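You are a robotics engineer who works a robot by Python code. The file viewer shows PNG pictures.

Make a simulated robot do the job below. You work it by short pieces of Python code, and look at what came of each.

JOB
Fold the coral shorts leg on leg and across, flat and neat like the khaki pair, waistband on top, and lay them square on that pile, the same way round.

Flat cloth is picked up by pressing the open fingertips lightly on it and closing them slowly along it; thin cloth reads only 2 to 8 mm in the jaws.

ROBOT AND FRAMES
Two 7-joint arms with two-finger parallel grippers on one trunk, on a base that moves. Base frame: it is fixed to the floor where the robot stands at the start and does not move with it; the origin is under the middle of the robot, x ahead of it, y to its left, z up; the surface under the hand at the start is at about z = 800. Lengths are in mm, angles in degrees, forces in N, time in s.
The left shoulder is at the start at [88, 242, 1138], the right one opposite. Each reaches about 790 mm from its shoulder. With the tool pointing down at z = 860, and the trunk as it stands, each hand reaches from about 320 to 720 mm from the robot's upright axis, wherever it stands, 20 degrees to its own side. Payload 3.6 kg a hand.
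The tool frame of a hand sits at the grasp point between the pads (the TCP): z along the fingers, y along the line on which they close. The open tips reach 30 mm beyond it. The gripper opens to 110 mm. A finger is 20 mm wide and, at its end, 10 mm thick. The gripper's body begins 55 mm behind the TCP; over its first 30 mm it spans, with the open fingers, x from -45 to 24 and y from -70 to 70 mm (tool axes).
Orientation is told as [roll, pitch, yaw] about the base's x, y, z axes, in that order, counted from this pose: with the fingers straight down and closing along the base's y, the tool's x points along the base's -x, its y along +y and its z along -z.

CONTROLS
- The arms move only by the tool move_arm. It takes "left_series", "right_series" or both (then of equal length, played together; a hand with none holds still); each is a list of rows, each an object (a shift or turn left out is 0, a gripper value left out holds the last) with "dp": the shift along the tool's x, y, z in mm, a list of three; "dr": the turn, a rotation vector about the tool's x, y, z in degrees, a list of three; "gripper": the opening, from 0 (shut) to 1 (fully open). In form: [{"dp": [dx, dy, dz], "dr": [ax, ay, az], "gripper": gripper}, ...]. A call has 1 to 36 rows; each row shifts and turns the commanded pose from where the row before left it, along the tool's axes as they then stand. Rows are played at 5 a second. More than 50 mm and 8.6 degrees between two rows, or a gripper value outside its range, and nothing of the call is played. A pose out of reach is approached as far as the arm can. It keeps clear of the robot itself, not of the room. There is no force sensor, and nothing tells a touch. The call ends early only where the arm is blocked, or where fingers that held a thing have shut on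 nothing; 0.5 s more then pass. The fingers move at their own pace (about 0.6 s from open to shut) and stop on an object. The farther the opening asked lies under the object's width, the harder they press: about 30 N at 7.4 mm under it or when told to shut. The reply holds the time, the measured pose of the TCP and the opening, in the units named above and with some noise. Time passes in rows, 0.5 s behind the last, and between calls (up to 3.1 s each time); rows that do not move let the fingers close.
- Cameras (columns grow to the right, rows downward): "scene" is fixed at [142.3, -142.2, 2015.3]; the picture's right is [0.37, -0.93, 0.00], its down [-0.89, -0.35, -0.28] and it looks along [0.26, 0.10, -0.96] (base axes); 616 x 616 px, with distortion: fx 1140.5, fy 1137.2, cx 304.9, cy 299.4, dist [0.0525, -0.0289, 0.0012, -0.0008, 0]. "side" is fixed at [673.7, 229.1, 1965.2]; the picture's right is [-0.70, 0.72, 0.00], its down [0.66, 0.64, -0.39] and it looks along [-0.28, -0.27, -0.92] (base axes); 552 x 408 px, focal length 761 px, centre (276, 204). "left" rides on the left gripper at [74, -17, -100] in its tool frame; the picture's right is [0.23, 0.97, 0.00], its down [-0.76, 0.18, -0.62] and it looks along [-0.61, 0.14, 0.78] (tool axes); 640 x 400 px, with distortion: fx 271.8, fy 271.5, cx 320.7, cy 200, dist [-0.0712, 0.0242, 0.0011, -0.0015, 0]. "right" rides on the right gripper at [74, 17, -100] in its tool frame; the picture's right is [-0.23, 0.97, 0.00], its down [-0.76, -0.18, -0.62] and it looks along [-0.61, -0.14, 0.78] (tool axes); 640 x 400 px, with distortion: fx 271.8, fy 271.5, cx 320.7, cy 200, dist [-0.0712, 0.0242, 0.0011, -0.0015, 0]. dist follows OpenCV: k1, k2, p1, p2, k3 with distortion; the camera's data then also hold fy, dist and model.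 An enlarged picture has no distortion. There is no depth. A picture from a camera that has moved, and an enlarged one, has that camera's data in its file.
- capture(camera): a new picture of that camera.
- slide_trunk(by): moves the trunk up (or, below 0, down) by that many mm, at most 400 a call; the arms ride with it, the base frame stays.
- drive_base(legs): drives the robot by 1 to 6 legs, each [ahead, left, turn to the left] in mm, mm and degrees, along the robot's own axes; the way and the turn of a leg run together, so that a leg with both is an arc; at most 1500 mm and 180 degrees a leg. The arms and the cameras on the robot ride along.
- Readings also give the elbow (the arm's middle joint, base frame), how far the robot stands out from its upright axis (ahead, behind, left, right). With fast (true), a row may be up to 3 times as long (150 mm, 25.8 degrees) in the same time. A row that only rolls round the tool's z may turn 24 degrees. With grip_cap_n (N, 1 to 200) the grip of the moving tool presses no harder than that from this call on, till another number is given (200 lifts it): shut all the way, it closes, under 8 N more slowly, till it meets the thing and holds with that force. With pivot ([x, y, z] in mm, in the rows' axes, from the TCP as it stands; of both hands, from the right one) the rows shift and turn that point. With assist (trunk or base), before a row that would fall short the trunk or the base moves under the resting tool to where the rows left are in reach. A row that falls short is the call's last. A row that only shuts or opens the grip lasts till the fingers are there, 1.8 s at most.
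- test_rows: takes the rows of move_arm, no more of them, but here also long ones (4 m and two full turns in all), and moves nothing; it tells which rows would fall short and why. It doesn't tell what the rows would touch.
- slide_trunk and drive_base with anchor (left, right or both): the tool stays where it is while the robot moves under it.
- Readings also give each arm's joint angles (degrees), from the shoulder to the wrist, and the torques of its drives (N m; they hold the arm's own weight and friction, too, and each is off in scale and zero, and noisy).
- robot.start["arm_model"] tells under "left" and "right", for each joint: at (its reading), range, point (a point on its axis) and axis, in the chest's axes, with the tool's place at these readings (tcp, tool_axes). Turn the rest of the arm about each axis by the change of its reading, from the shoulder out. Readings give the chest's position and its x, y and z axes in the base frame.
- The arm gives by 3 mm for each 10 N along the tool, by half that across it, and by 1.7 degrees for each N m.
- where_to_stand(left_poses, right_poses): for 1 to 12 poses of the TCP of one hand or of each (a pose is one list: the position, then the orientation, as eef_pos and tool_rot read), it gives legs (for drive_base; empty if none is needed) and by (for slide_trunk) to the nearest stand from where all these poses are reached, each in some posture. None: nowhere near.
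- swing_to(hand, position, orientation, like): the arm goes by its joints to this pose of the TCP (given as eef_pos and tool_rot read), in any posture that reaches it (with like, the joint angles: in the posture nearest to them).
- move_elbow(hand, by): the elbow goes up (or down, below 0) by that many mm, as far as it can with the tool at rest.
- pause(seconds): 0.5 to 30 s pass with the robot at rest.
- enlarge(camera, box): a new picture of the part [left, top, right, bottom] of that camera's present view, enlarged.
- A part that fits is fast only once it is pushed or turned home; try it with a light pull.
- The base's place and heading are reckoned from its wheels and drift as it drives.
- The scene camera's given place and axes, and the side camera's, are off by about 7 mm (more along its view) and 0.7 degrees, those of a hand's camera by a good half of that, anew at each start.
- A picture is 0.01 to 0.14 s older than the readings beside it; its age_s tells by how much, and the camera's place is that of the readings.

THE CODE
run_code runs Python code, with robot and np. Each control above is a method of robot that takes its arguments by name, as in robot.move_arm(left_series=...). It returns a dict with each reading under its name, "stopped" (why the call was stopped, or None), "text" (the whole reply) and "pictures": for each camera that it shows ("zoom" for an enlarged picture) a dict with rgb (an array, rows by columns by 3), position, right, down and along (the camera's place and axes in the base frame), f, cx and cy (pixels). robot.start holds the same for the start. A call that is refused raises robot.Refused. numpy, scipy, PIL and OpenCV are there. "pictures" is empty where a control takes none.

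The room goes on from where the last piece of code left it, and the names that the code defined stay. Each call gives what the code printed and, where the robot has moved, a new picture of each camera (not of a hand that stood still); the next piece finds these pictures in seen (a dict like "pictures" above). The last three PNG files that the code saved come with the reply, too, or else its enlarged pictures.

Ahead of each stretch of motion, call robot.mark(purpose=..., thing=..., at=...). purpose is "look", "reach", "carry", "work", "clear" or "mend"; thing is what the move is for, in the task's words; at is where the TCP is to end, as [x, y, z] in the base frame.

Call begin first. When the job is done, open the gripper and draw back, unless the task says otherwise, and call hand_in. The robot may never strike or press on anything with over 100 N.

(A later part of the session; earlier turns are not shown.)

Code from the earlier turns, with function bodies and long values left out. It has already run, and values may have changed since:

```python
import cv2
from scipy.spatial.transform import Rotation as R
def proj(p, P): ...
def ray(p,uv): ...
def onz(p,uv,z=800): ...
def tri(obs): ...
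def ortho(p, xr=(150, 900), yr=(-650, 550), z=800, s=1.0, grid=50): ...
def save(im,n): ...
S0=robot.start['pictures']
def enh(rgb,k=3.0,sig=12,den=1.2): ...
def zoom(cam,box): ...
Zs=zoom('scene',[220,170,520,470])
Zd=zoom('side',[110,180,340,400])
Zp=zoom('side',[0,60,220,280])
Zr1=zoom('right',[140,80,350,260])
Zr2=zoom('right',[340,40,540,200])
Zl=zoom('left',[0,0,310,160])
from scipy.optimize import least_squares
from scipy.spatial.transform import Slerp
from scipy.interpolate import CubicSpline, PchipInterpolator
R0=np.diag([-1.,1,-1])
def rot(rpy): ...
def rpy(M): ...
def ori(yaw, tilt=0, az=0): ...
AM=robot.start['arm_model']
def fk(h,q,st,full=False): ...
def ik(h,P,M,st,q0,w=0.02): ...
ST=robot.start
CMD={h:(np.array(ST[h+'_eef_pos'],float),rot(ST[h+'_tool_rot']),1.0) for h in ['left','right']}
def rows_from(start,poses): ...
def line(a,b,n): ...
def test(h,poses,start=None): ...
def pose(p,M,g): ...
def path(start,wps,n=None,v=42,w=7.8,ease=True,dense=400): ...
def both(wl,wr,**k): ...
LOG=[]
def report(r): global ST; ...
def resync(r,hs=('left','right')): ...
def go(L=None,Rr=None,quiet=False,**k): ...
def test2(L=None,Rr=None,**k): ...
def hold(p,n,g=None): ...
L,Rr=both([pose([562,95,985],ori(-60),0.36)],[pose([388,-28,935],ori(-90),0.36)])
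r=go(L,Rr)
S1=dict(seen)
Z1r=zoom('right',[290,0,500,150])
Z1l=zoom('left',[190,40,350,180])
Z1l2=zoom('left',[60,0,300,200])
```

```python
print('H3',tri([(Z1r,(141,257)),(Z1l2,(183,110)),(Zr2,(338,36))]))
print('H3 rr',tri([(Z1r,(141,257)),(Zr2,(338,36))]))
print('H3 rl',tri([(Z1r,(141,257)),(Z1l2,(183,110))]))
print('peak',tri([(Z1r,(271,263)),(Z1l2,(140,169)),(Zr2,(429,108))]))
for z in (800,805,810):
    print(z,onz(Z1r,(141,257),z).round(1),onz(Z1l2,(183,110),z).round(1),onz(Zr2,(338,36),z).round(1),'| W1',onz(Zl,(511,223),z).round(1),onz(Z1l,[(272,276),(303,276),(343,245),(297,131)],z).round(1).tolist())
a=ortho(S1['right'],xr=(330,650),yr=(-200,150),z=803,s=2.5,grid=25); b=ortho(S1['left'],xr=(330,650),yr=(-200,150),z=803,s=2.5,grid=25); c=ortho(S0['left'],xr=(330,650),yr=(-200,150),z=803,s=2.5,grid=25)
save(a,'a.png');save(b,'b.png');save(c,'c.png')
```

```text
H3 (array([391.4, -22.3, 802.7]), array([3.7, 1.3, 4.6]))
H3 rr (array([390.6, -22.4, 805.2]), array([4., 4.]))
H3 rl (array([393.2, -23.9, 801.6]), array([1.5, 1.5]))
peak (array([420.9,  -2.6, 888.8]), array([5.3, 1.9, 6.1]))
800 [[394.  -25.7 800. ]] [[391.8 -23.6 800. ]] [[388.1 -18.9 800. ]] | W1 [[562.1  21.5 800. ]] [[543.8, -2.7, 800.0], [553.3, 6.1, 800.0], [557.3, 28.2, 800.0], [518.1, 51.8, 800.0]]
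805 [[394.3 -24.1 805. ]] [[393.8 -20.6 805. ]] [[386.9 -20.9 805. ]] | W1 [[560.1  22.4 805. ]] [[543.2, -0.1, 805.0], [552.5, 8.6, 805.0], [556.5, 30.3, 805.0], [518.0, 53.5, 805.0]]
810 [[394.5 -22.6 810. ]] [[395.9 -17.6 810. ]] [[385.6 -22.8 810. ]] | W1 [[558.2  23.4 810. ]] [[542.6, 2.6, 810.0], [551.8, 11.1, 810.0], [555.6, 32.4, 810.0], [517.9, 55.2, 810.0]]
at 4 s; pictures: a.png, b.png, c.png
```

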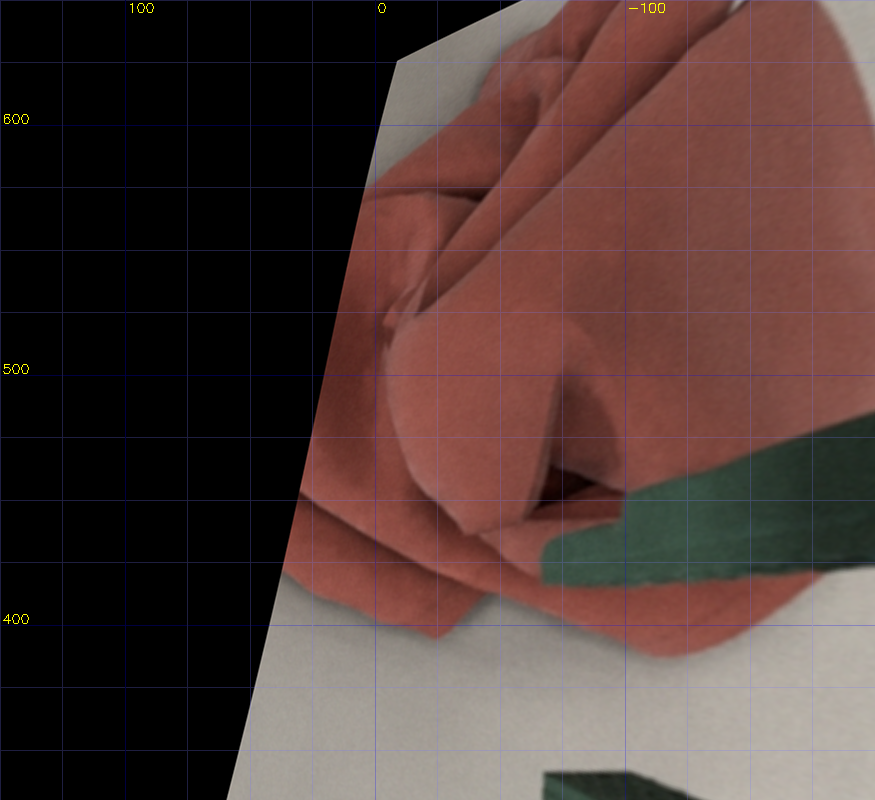

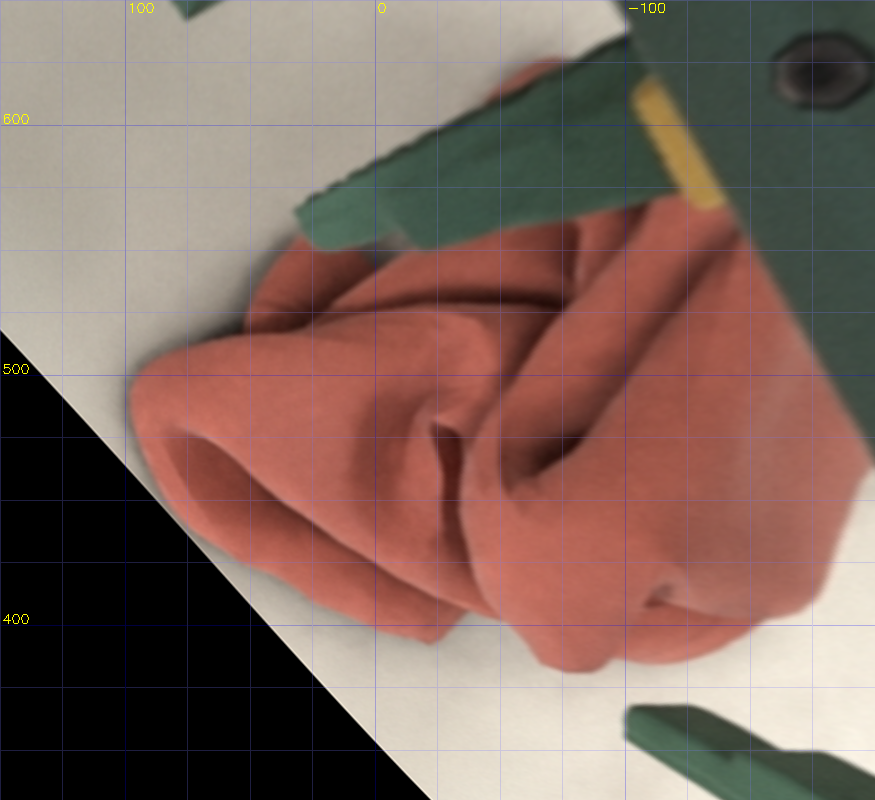

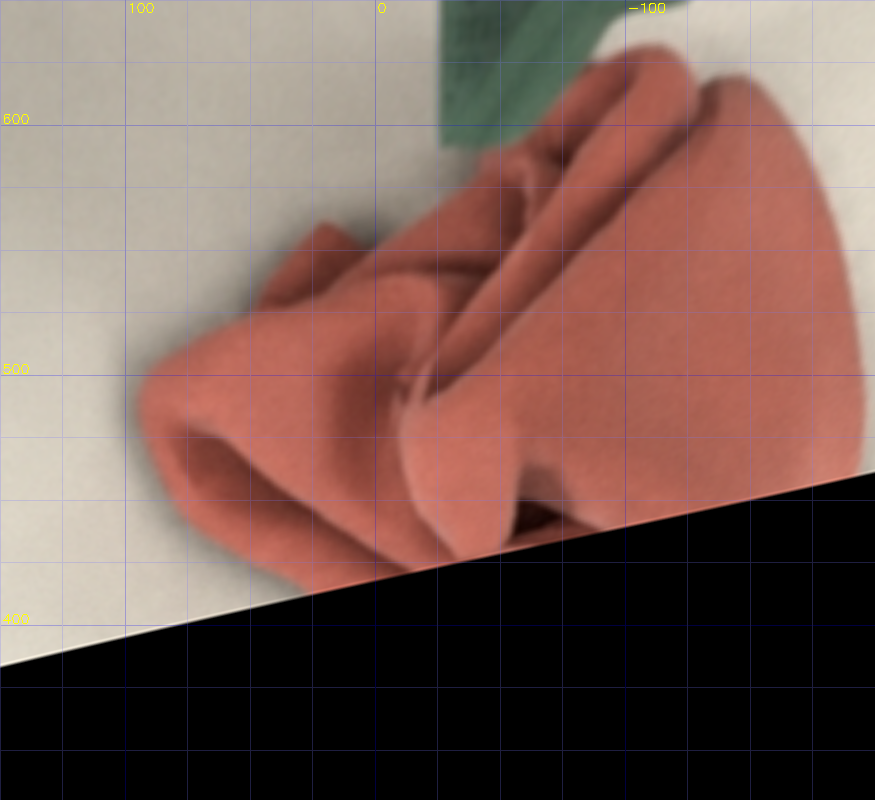

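```python
M=ori(-114)
Rr=path(CMD['right'],[pose([381,-6,885],ori(-108),0.34),pose([385,-6,843],M,0.34),pose([408,-16,839],M,0.34)],v=24)
Rr+=line(Rr[-1],pose([410,-17,830],M,0.34),2)
print(len(Rr),test2(None,Rr))
robot.mark(purpose='reach',thing='coral shorts: hem corner',at=[410,-17,830])
r=go(None,Rr)
z=zoom('right',[220,60,460,240])
```

```text
9 every row is in reach
t 6.2 stopped None
left [560.6, 94.8, 985.9] [0.1, 0.2, -60.1] grip 39.1 | cmd [562.  95. 985.] [  0.   0. -60.] q [100.4, 20.6, -82.1, 80.1, 129.4, -120.8, 40.6] tq [16.81, -0.87, 6.85, -0.73, 0.0, -0.01, 0.03]
right [409.7, -16.4, 835.3] [0.8, 0.3, -113.9] grip 38.5 | cmd [410. -17. 830.] [   0.    0. -114.] q [83.2, 16.8, -91.9, 106.4, -143.2, 106.9, -10.0] tq [10.65, 0.36, 2.83, -1.16, -0.51, -0.15, 0.04]
chest [68.0, 0.2, 1142.2] [3.0, 2.4, 0.0] [-255.0, 508.0]
at 6 s; pictures: scene, right, side, 042_zoom.png
```

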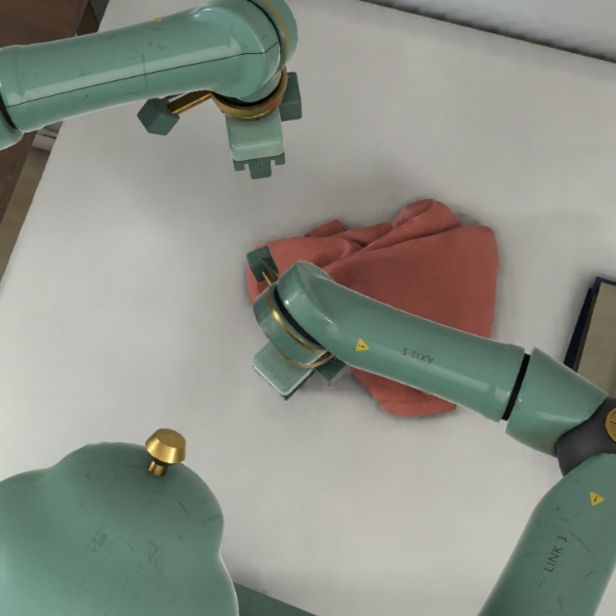

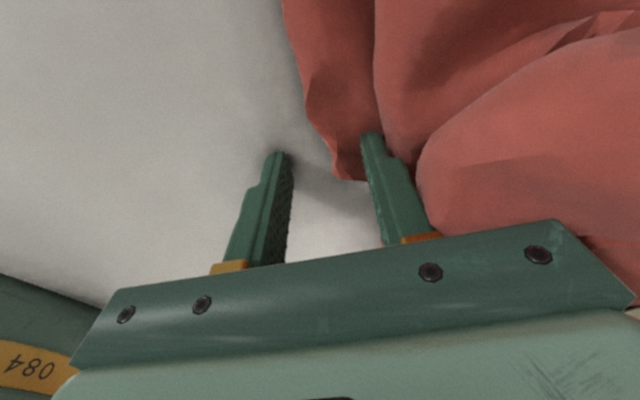

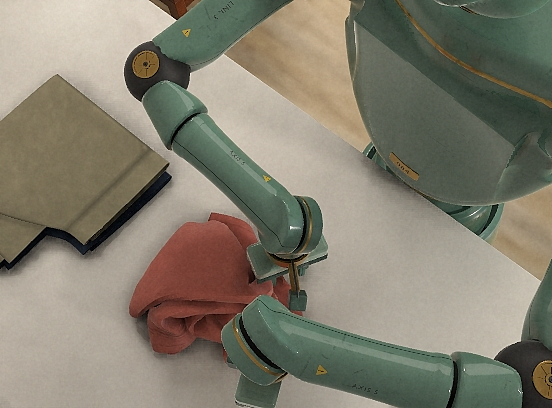

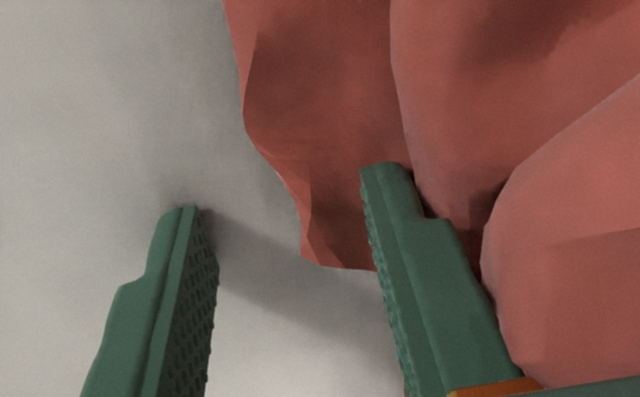

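```python
p=CMD['right']; q=pose([410,-17,832.5],p[1],0.30)
Rr=[q]+[pose(q[0],q[1],g) for g in (0.24,0.18,0.12,0.06,0.0,0.0)]
r=go(None,Rr)
z=zoom('right',[220,60,460,240])
```

```text
t 12.6 stopped None
left [561.4, 94.7, 986.0] [0.1, 0.2, -60.1] grip 39.1 | cmd [562.  95. 985.] [  0.   0. -60.] q [100.5, 20.6, -82.1, 80.1, 129.5, -120.8, 40.6] tq [16.62, -0.5, 6.82, -0.49, -0.04, -0.03, 0.03]
right [410.9, -17.2, 835.6] [0.3, 0.1, -114.2] grip 4.5 | cmd [410.  -17.  832.5] [   0.    0. -114.] q [83.3, 16.9, -91.7, 106.0, -142.5, 107.0, -10.2] tq [10.9, -0.19, 3.77, 0.56, 0.22, 0.22, 0.06]
chest [69.1, 0.1, 1142.0] [3.0, 2.4, 0.0] [-255.0, 508.0]
at 13 s; pictures: scene, right, side, 045_zoom.png
```

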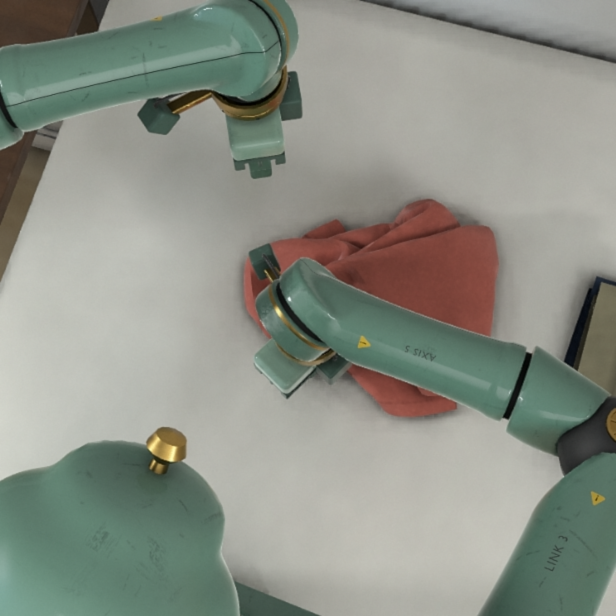

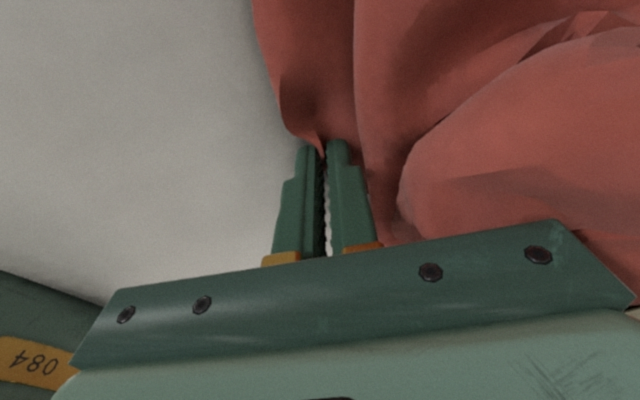

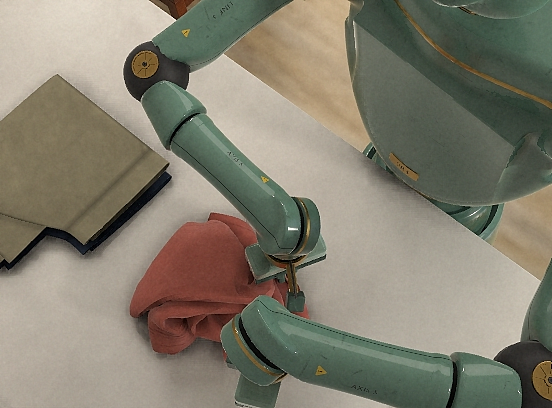

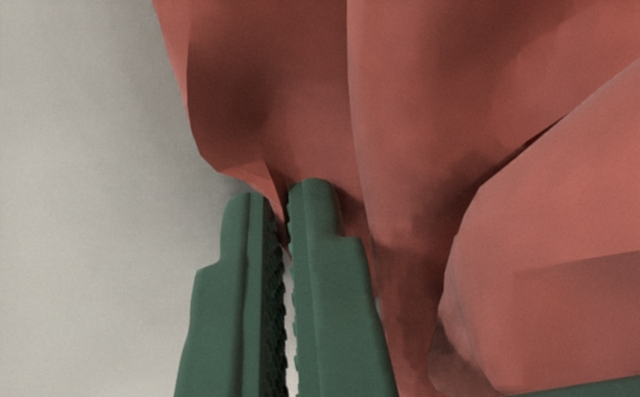

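```python
L,Rr=both([pose([562,34,900],ori(-36),0.30)],[pose([395,-35,856],ori(-108),0),pose([378,-75,885],ori(-100),0)],v=20)
print(len(L),test2(L,Rr))
robot.mark(purpose='reach',thing='coral shorts: waistband corner',at=[553,22,833])
r=go(L,Rr)
S2=r['pictures']
z=zoom('left',[190,0,430,180])
save(ortho(S2['left'],xr=(380,650),yr=(-150,150),z=803,s=3,grid=25),'a.png'); save(z['rgb'],'b.png')
```

```text
7 every row is in reach
t 14.5 stopped None
left [561.9, 34.1, 900.6] [0.0, 0.2, -35.9] grip 33.0 | cmd [562.  34. 900.] [  0.   0. -36.] q [93.8, 10.9, -87.6, 72.3, 117.6, -108.1, 60.0] tq [16.92, -0.34, 6.94, 0.16, -0.04, 0.1, 0.0]
right [378.1, -76.3, 885.0] [0.2, 0.2, -100.0] grip 2.5 | cmd [378. -75. 885.] [   0.    0. -100.] q [90.2, 28.7, -91.6, 123.0, -136.7, 108.6, -20.3] tq [12.72, -0.6, 6.08, 0.37, -0.09, 0.06, 0.04]
chest [69.5, -0.2, 1141.9] [3.0, 2.4, 0.0] [-255.0, 508.0]
Traceback (most recent call last):
  File "code14", line 8, in <module>
    save(ortho(S2['left'],xr=(380,650),yr=(-150,150),z=803,s=3,grid=25),'a.png'); save(z['rgb'],'b.png')
               ~~^^^^^^^^
KeyError: 'left'
at 15 s; pictures: scene, right, left, side, 049_zoom.png
```

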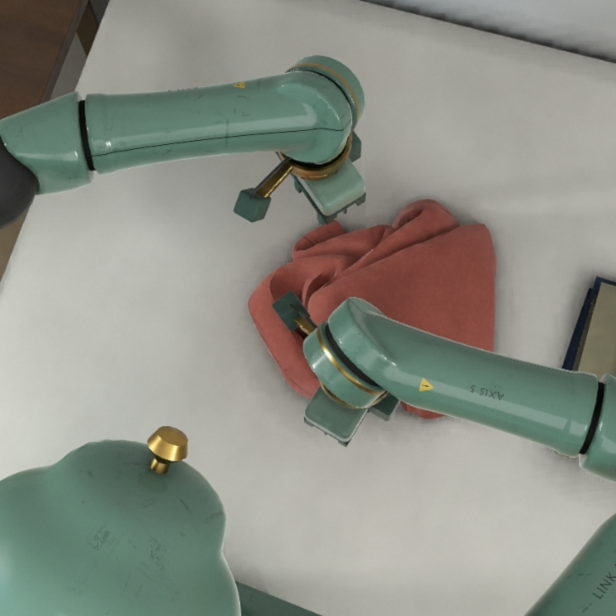

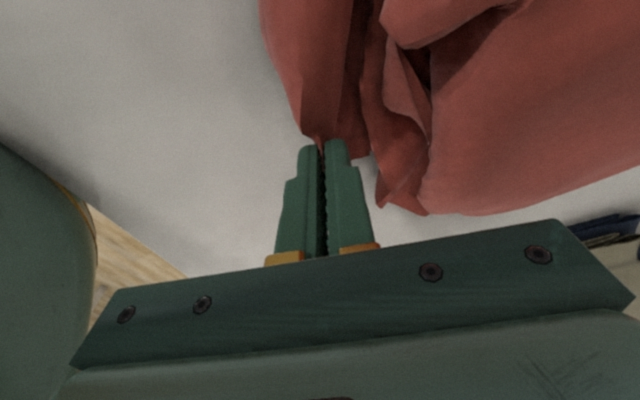

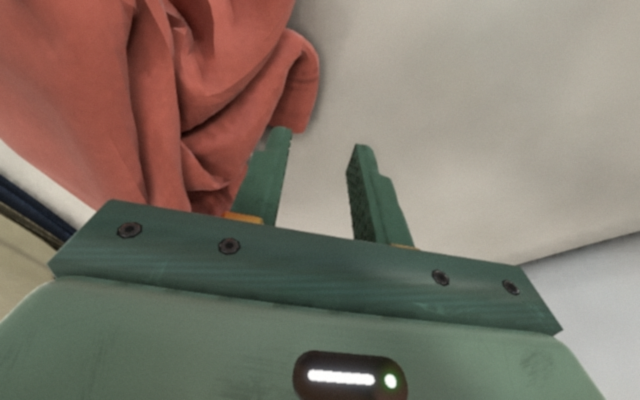

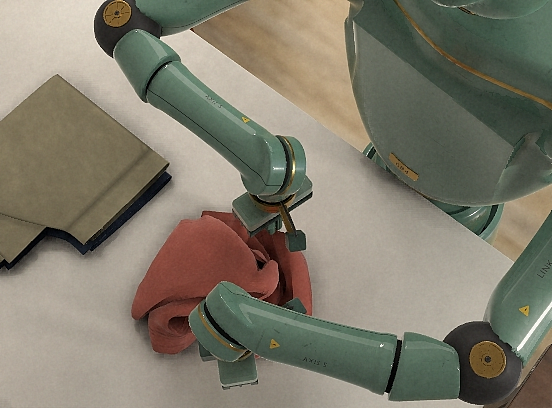

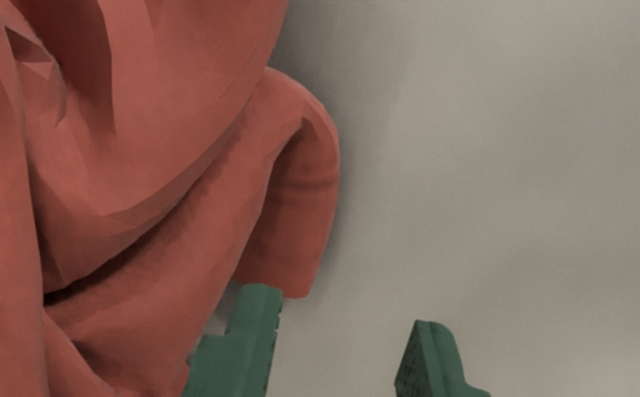

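```python
S2=dict(seen); zl=z
save(ortho(zl,xr=(470,620),yr=(-70,100),z=803,s=5,grid=10),'a.png')
z2=zoom('right',[270,90,390,190]); save(z2['rgb'],'b.png')
print(onz(zl,[(308,296),(283,298),(338,180),(235,277)],803).round(1))
```

```text
[[570.2  16.3 803. ]
 [567.3   7.4 803. ]
 [537.3  42.5 803. ]
 [553.2  -5.1 803. ]]
at 15 s; pictures: a.png, b.png
```

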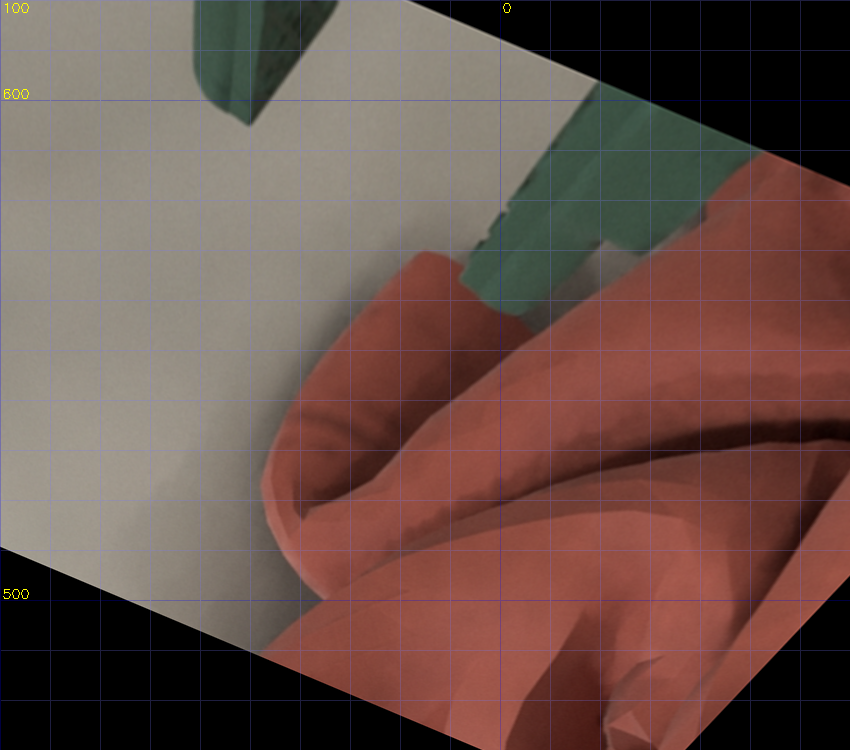

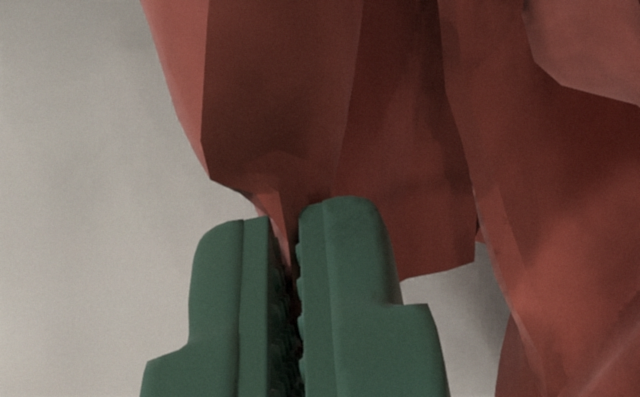

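```python
M=ori(-39); c=np.array([560.5,22.5]); u=np.array([-0.63,-0.78])
def at(c,u,d,z): return [*(c+u*d),z]
L=path(CMD['left'],[pose(at(c,u,-5,862),M,0.30),pose(at(c,u,-3,843),M,0.30),pose(at(c,u,6,838),M,0.30)],v=16)
L+=line(L[-1],pose(at(c,u,8,831.5),M,0.30),2)
r=go(L,None)
z=zoom('left',[230,60,430,220])
```

```text
t 16.8 stopped None
left [555.4, 16.7, 832.2] [0.0, 0.2, -38.8] grip 32.9 | cmd [555.5  16.3 831.5] [  0.   0. -39.] q [86.2, 7.2, -88.5, 67.5, 108.1, -101.6, 53.5] tq [15.85, -2.06, 5.82, 0.57, 0.07, 0.02, 0.01]
right [378.0, -75.9, 884.6] [0.2, 0.2, -100.0] grip 2.5 | cmd [378. -75. 885.] [   0.    0. -100.] q [90.2, 28.6, -91.6, 123.0, -136.7, 108.6, -20.3] tq [12.87, -0.15, 6.44, 0.57, -0.05, 0.02, 0.02]
chest [69.4, -0.0, 1142.0] [3.0, 2.4, 0.0] [-255.0, 508.0]
at 18 s; pictures: scene, left, side, 053_zoom.png
```

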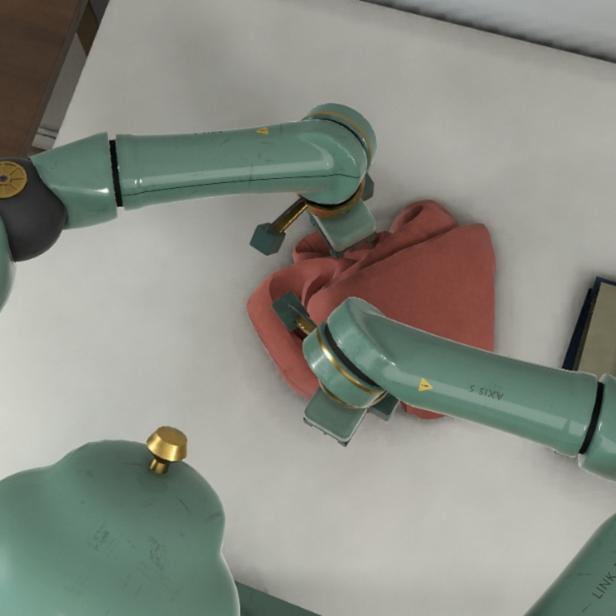

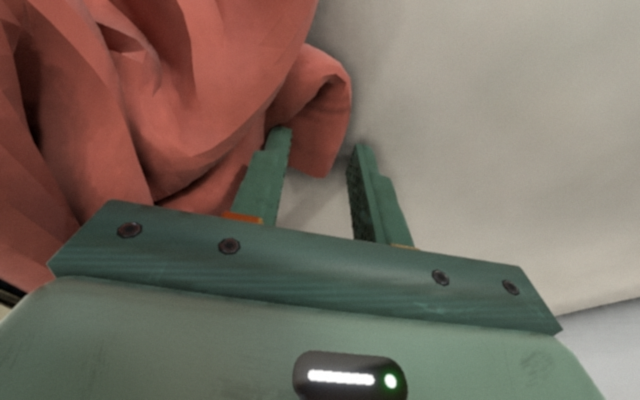

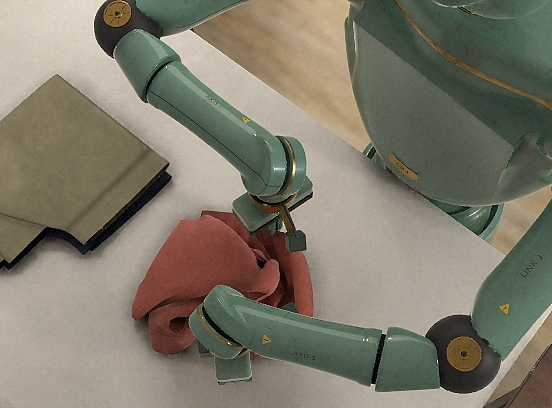

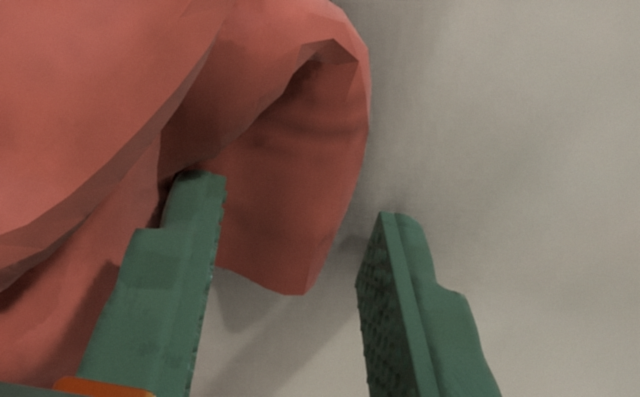

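```python
p=CMD['left']; q=pose(p[0]+[0,0,-2],p[1],0.28)
L=[q]+[pose(q[0],q[1],g) for g in (0.23,0.17,0.11,0.05,0.0,0.0)]
r=go(L,None)
z=zoom('left',[230,60,430,220])
```

```text
t 28.2 stopped None
left [555.3, 16.4, 831.1] [0.2, 0.2, -38.9] grip 8.7 | cmd [555.5  16.3 829.5] [  0.   0. -39.] q [86.1, 7.2, -88.6, 67.6, 107.8, -101.4, 53.5] tq [15.87, -1.45, 5.72, 0.31, -0.12, -0.02, 0.0]
right [377.9, -75.9, 884.7] [0.2, 0.2, -100.0] grip 2.5 | cmd [378. -75. 885.] [   0.    0. -100.] q [90.2, 28.6, -91.6, 123.0, -136.7, 108.6, -20.3] tq [12.97, 0.1, 6.6, 0.31, -0.08, 0.02, 0.04]
chest [69.3, -0.0, 1142.0] [3.0, 2.4, 0.0] [-255.0, 508.0]
at 28 s; pictures: scene, left, side, 056_zoom.png
```

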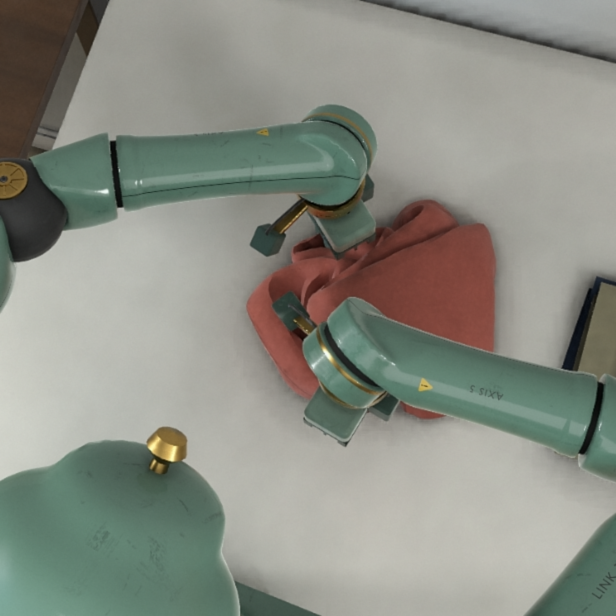

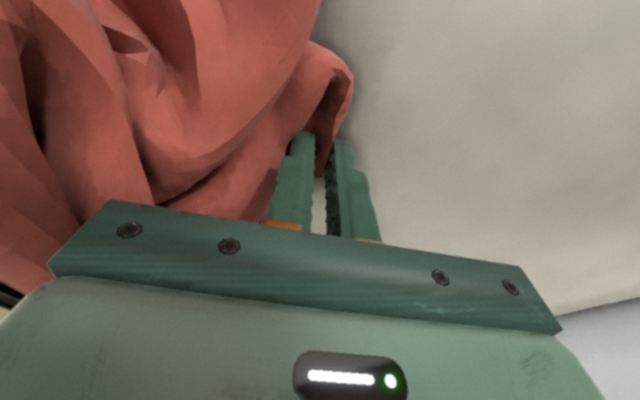

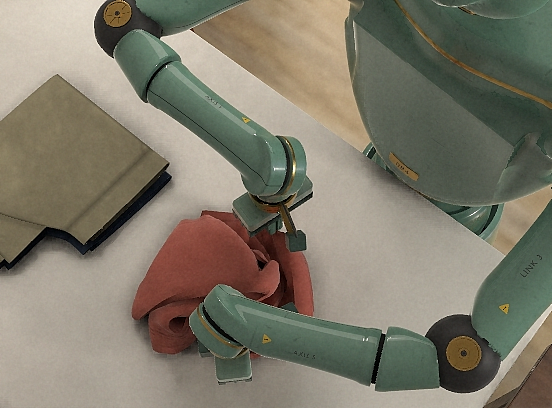

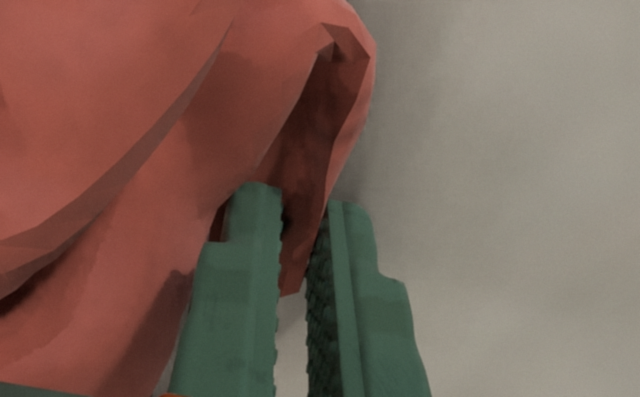

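```python
L,Rr=both([pose([555,45,880],ori(-20),0),pose([510,150,1020],ori(35),0),pose([460,200,1170],ori(88),0)],
          [pose([385,-80,930],ori(-98),0),pose([420,-110,1040],ori(-94),0),pose([450,-130,1170],ori(-90),0)])
print(len(L),test2(L,Rr))
robot.mark(purpose='work',thing='coral shorts: lift and spread',at=[460,200,1170])
r=go(L,Rr)
```

```text
17 left hand would fall short: row 17 (row 17: joint 5, 7 at its end (1 is at the shoulder); short by 8.0 mm and 2.0 degrees; another posture of the arm reaches the last pose; with assist the robot looks for a place from which the rows are in reach)
t 32.6 stopped None
left [462.3, 198.9, 1162.7] [-0.3, -0.1, 85.7] grip 2.9 | cmd [ 460.  200. 1170.] [ 0.  0. 88.] q [152.2, 37.4, -119.3, 99.7, 163.9, -109.4, 172.7] tq [12.1, -3.16, 5.76, -4.72, -0.05, -0.05, 0.03]
right [449.9, -130.5, 1169.7] [-0.1, -0.3, -90.1] grip 2.5 | cmd [ 450. -130. 1170.] [  0.   0. -90.] q [129.4, 31.6, -85.7, 97.9, -111.8, 133.0, -68.1] tq [14.76, -0.12, 6.55, -3.07, -0.05, 0.05, -0.05]
chest [69.6, -0.0, 1141.7] [3.0, 2.4, 0.0] [-255.0, 508.0]
t: 32.6
left_eef_pos: [462.3, 198.9, 1162.7]
left_tool_rot: [-0.3, -0.1, 85.7]
left_grip_width: 2.9
left_joint angles: [152.2, 37.4, -119.3, 99.7, 163.9, -109.4, 172.7]
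left_joint torques: [12.1, -3.16, 5.76, -4.72, -0.05, -0.05, 0.03]
left_elbow: [264.1, 411.1, 1335.1]
left hand out of reach, approached as far as the arm can: row 17 (row 17: joint 5, 7 at its end (1 is at the shoulder); short by 8.0 mm and 2.0 degrees)
right_eef_pos: [449.9, -130.5, 1169.7]
right_tool_rot: [-0.1, -0.3, -90.1]
right_grip_width: 2.5
right_joint angles: [129.4, 31.6, -85.7, 97.9, -111.8, 133.0, -68.1]
right_joint torques: [14.76, -0.12, 6.55, -3.07, -0.05, 0.05, -0.05]
right_elbow: [334.0, -380.8, 1273.8]
left joints allow a turn about the tool's z of: [360.0, 0.0]
right joints allow a turn about the tool's z of: [260.0, -100.0]
trunk travel left (down, up): [-255.0, 508.0]
robot x, y, heading: [3.0, 2.4, 0.0]
stands out: [520.0, 270.0, 490.0, 450.0]
chest position: [69.6, -0.0, 1141.7]
chest axes: [[0.9815, 0.0, -0.1915], [0.0, 1.0, 0.0], [0.1915, 0.0, 0.9815]]
at 33 s; pictures: scene, right, left, side
```

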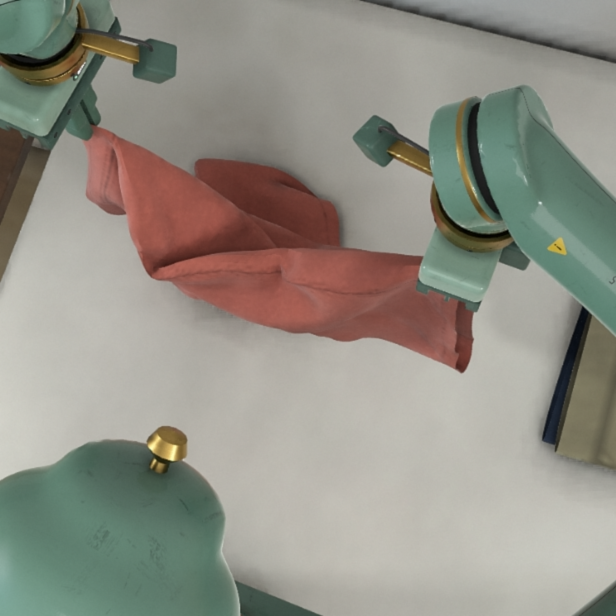

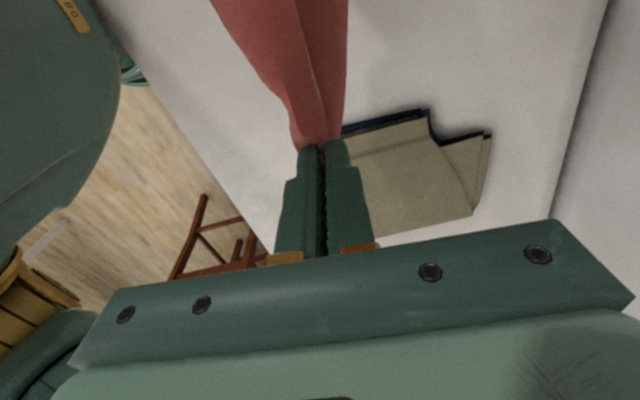

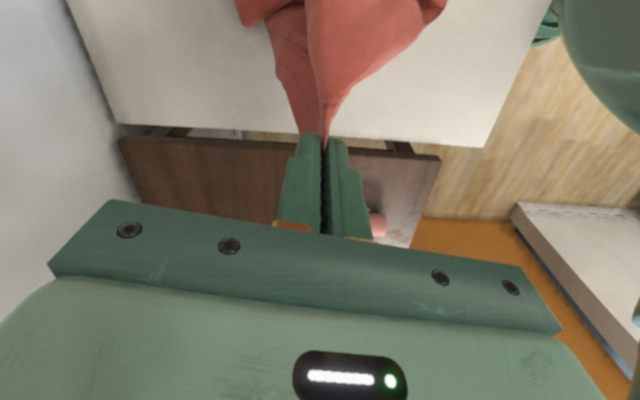

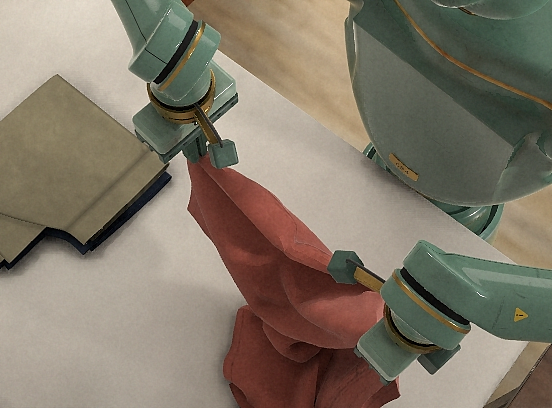

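```python
resync(r,['left'])
S3=dict(seen)
za=zoom('scene',[70,100,330,360]); zb=zoom('scene',[250,150,510,410]); zc=zoom('side',[150,140,450,408])
save(cv2.resize(za['rgb'],None,fx=1.5,fy=1.5),'a.png');save(cv2.resize(zb['rgb'],None,fx=1.5,fy=1.5),'b.png');save(cv2.resize(zc['rgb'],None,fx=2,fy=2),'c.png')
```

```text
at 34 s; pictures: a.png, b.png, c.png
```

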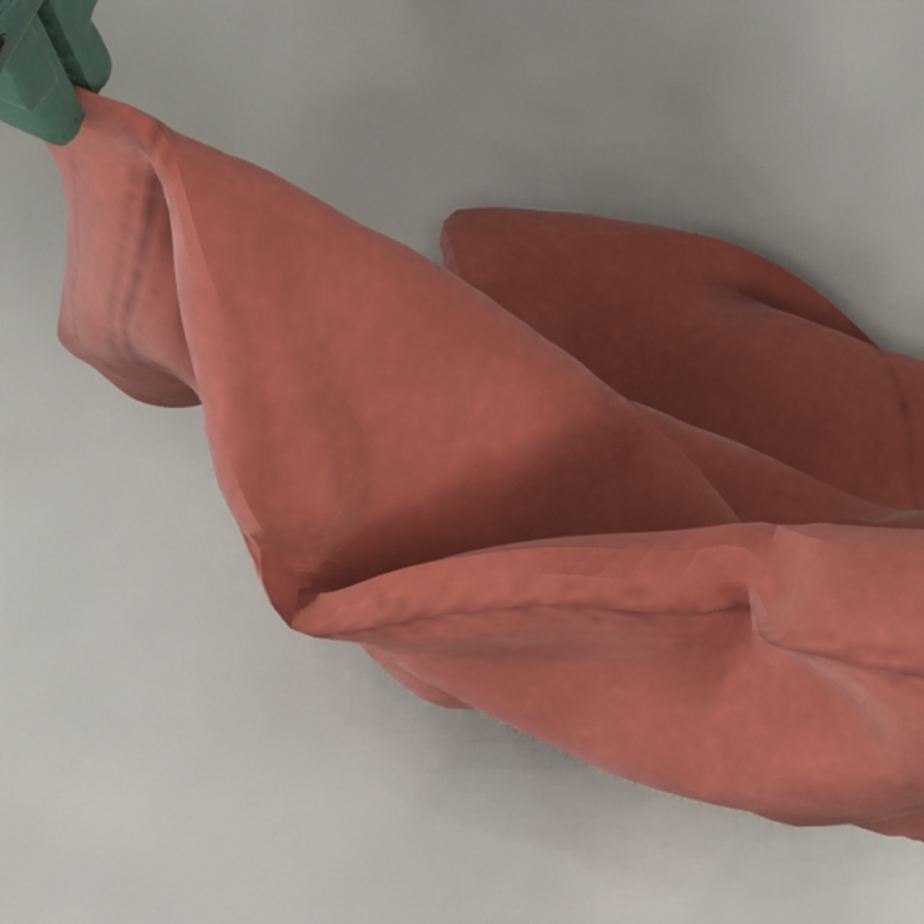

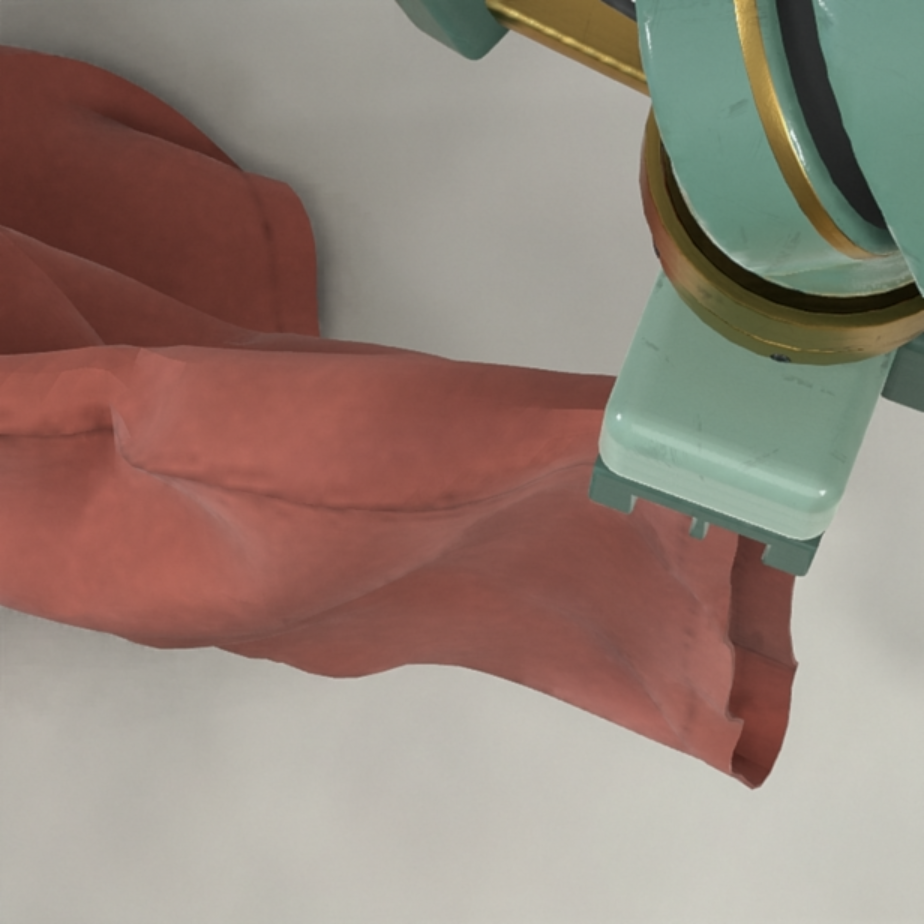

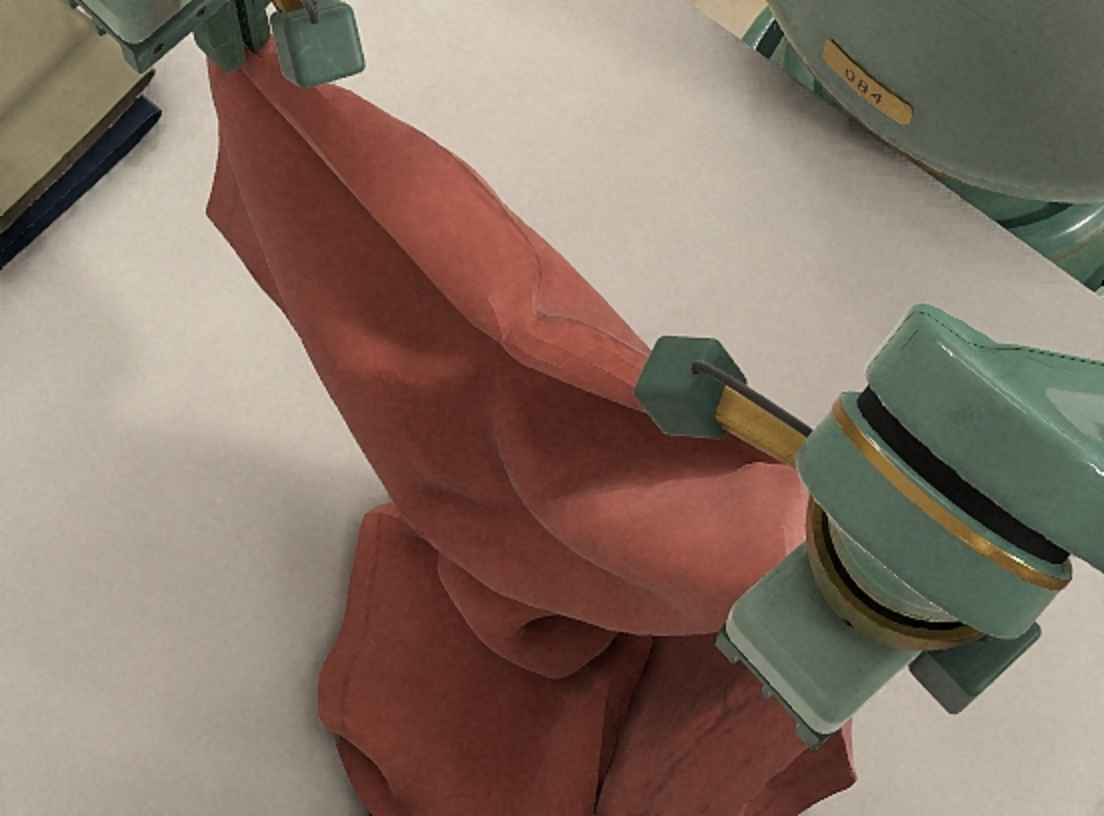

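```python
def tipw(st,h,local):
    return np.array(st[h+'_eef_pos'])+rot(st[h+'_tool_rot'])@np.array(local,float)
def draw_tips(p,st,sc=1.0):
    im=cv2.resize(p['rgb'],None,fx=sc,fy=sc,interpolation=cv2.INTER_CUBIC).copy()
    for h in ['left','right']:
        g=st[h+'_grip_width']/2
        for s in (-1,1):
            pts=[tipw(st,h,[x,s*y,30]) for x,y in [(-10,g),(10,g),(10,g+10),(-10,g+10)]]
            uv=(proj(p,pts)+0.5)*sc-0.5
            if np.abs(uv).max()<5000: cv2.polylines(im,[np.round(uv*8).astype(np.int32)],True,(255,255,0),1,cv2.LINE_AA,3)
    return im
zt1=zoom('scene',[40,70,150,180]); zt2=zoom('side',[160,110,260,190])
save(draw_tips(zt1,ST),'a.png'); save(draw_tips(zt2,ST),'b.png')
save(np.hstack([draw_tips(S0['scene'],robot.start,1.5)[100:700,:],]),'c.png')
print(tri([(za,(752/1.5,620/1.5)),(zc,(537/2,315/2))]))
```

```text
(array([ 416.3,   -1.7, 1029.5]), array([10.3, 10.3]))
at 34 s; pictures: a.png, b.png, c.png
```

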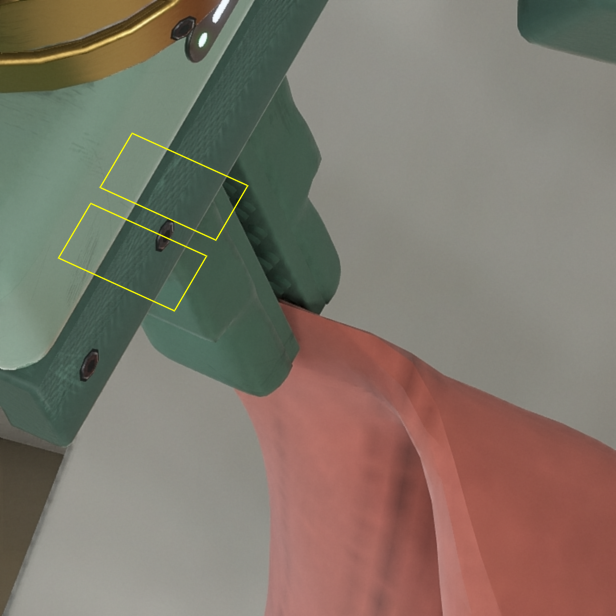

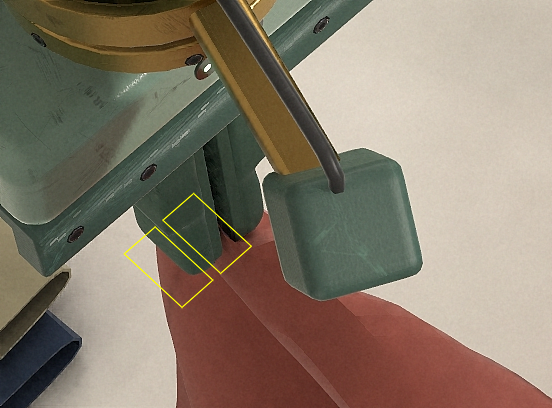

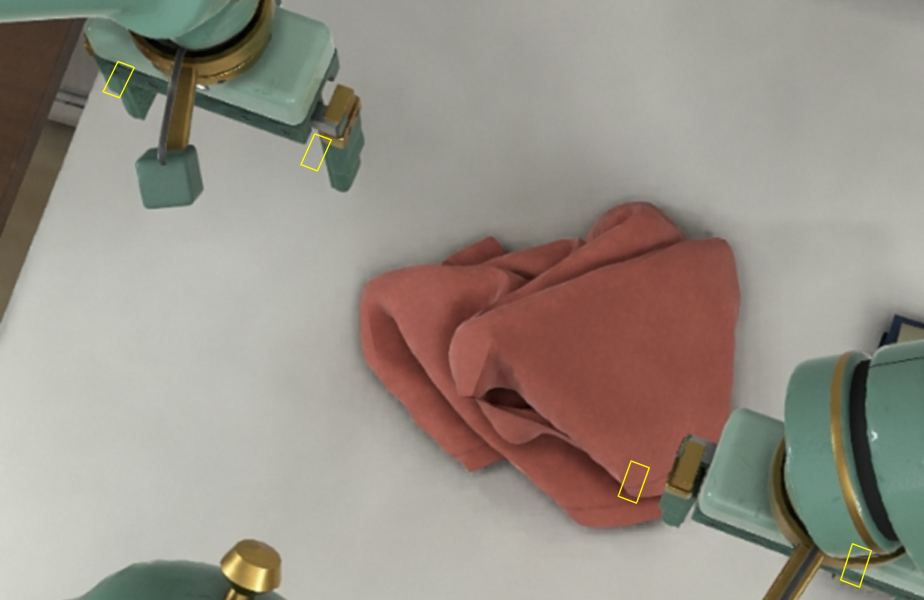

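```python
zt3=zoom('side',[200,20,300,100]); 
CAL={'scene':np.zeros(6),'side':np.zeros(6)}
def corr(p,x):
    q=dict(p); Rm=R.from_rotvec(np.radians(x[3:])).as_matrix()
    q['position']=p['position']+x[:3]
    for k in('right','down','along'): q[k]=Rm@p[k]
    return q
def C(p):
    for n in CAL:
        if np.allclose(p['position'],S0[n]['position'],atol=0.5): return corr(p,CAL[n])
    return p
st0=robot.start
OBS={'scene':[(S0['scene'],(343/1.5,190/1.5),tipw(st0,'left',[9,-59,29]),2.5),
 (S0['scene'],(139/1.5,118/1.5),tipw(st0,'left',[9,59,29]),3),
 (S0['scene'],(672/1.5,526/1.5),tipw(st0,'right',[9,59,29]),2.5),
 (zt1,(266,395),tipw(ST,'left',[8,10,29]),2.5),
 (Zs,(193,433),np.array([392,-23,803.]),2.5),(Zs,(221,111),np.array([561,20,806.]),3),(Zs,(178,328),np.array([421,-3,889.]),5)],
 'side':[(Zd,(289,337),np.array([561,20,806.]),3),(S0['side'],(241,87),tipw(st0,'right',[-9,59,29]),3),(S0['side'],(388,347),tipw(st0,'left',[-9,59,29]),3),
 (zt2,(198,275),tipw(ST,'right',[8,10,29]),2.5),(Zd,(382,158),np.array([421,-3,889.]),6)]}
def fitcal(n):
    def f(x):
        e=[x[:3]/np.array([6,6,10]),x[3:]/0.7]
        for p,uv,P,s in OBS[n]:
            q=corr(p,x); d=np.linalg.norm(P-q['position'])
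            e.append((proj(q,P)[0]-uv)*d/q['f']/s)
        return np.concatenate(e)
    s=least_squares(f,np.zeros(6)); CAL[n]=s.x; print(n,s.x.round(2),s.fun[6:].round(1))
fitcal('scene');fitcal('side')
print('seam kink2',tri([(C(za),(752/1.5,620/1.5)),(C(zc),(537/2,315/2))]))
print('inseam hem',tri([(C(zb),(795/1.5,663/1.5)),(C(zc),(207/2,212/2))]))
print('far hem',tri([(C(zb),(288/1.5,183/1.5)),(C(zc),(335/2,735/2))]))
for z in (1000,1030,1060): print(z,onz(C(za),(293/1.5,627/1.5),z).round(0))
print('pile',tri([(C(Zp),(314,191)),(Zr1,(424,56))]),tri([(C(Zp),(106,27)),(Zr1,(133,158))]),tri([(C(Zp),(160,341)),(Zr1,(493,248)),(Zl,(118,188))]))
save(np.zeros((8,8,3),np.uint8),'a.png')
```

```text
scene [-40.25  -9.21 -57.04   2.23  -1.93  -1.04] [ -1.2   9.7  -0.8   9.3   2.4   8.   -1.2 -11.6  -0.1  -5.7   1.   -3.7
  -0.7  -3.7]
side [ 4.24 -3.2  -1.91  0.19 -0.22  0.17] [ 0.8 -0.2 -1.6 -0.4 -1.3  0.6  0.8 -0.6  1.4  1.6]
seam kink2 (array([ 412.8,    6.1, 1010.2]), array([4.2, 4.2]))
inseam hem (array([ 455.7, -174.1,  894. ]), array([6.6, 6.6]))
far hem (array([585.7,  30.1, 777.5]), array([1.9, 1.9]))
1000 [[ 372.  120. 1000.]]
1030 [[ 364.  111. 1030.]]
1060 [[ 355.  103. 1060.]]
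pile (array([ 407.2, -285.9,  824.8]), array([2.3, 2.3])) (array([ 431.4, -549.2,  831.5]), array([0.9, 0.9])) (array([ 596.4, -273.4,  824.7]), array([3.2, 2.1, 2.7]))
at 34 s; pictures: a.png
```

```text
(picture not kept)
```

```python
for i in range(3):
    p,uv,P,s=OBS['scene'][i]; OBS['scene'][i]=(p,(uv[0],uv[1]+100/1.5),P,s)
fitcal('scene')
print('seam kink2',tri([(C(za),(752/1.5,620/1.5)),(C(zc),(537/2,315/2))]))
print('inseam hem',tri([(C(zb),(795/1.5,663/1.5)),(C(zc),(207/2,212/2))]))
print('far hem',tri([(C(zb),(288/1.5,183/1.5)),(C(zc),(335/2,735/2))]))
for z in (1000,1030,1060): print(z,onz(C(za),(293/1.5,627/1.5),z).round(0))
save(draw_tips(C(zt1),ST),'a.png')
```

```text
scene [ 7.57  5.65 -9.35  1.33  0.07 -0.51] [-0.7 -0.5  0.8  0.2 -0.1 -0.9  0.8 -0.1 -1.  -0.4  0.7  1.5 -0.9 -0.2]
seam kink2 (array([ 424.1,   11.6, 1045. ]), array([1., 1.]))
inseam hem (array([ 464.8, -168. ,  923.5]), array([0.7, 0.7]))
far hem (array([589.2,  32.9, 805.5]), array([4.1, 4.1]))
1000 [[ 392.  131. 1000.]]
1030 [[ 385.  123. 1030.]]
1060 [[ 378.  115. 1060.]]
at 34 s; pictures: a.png
```

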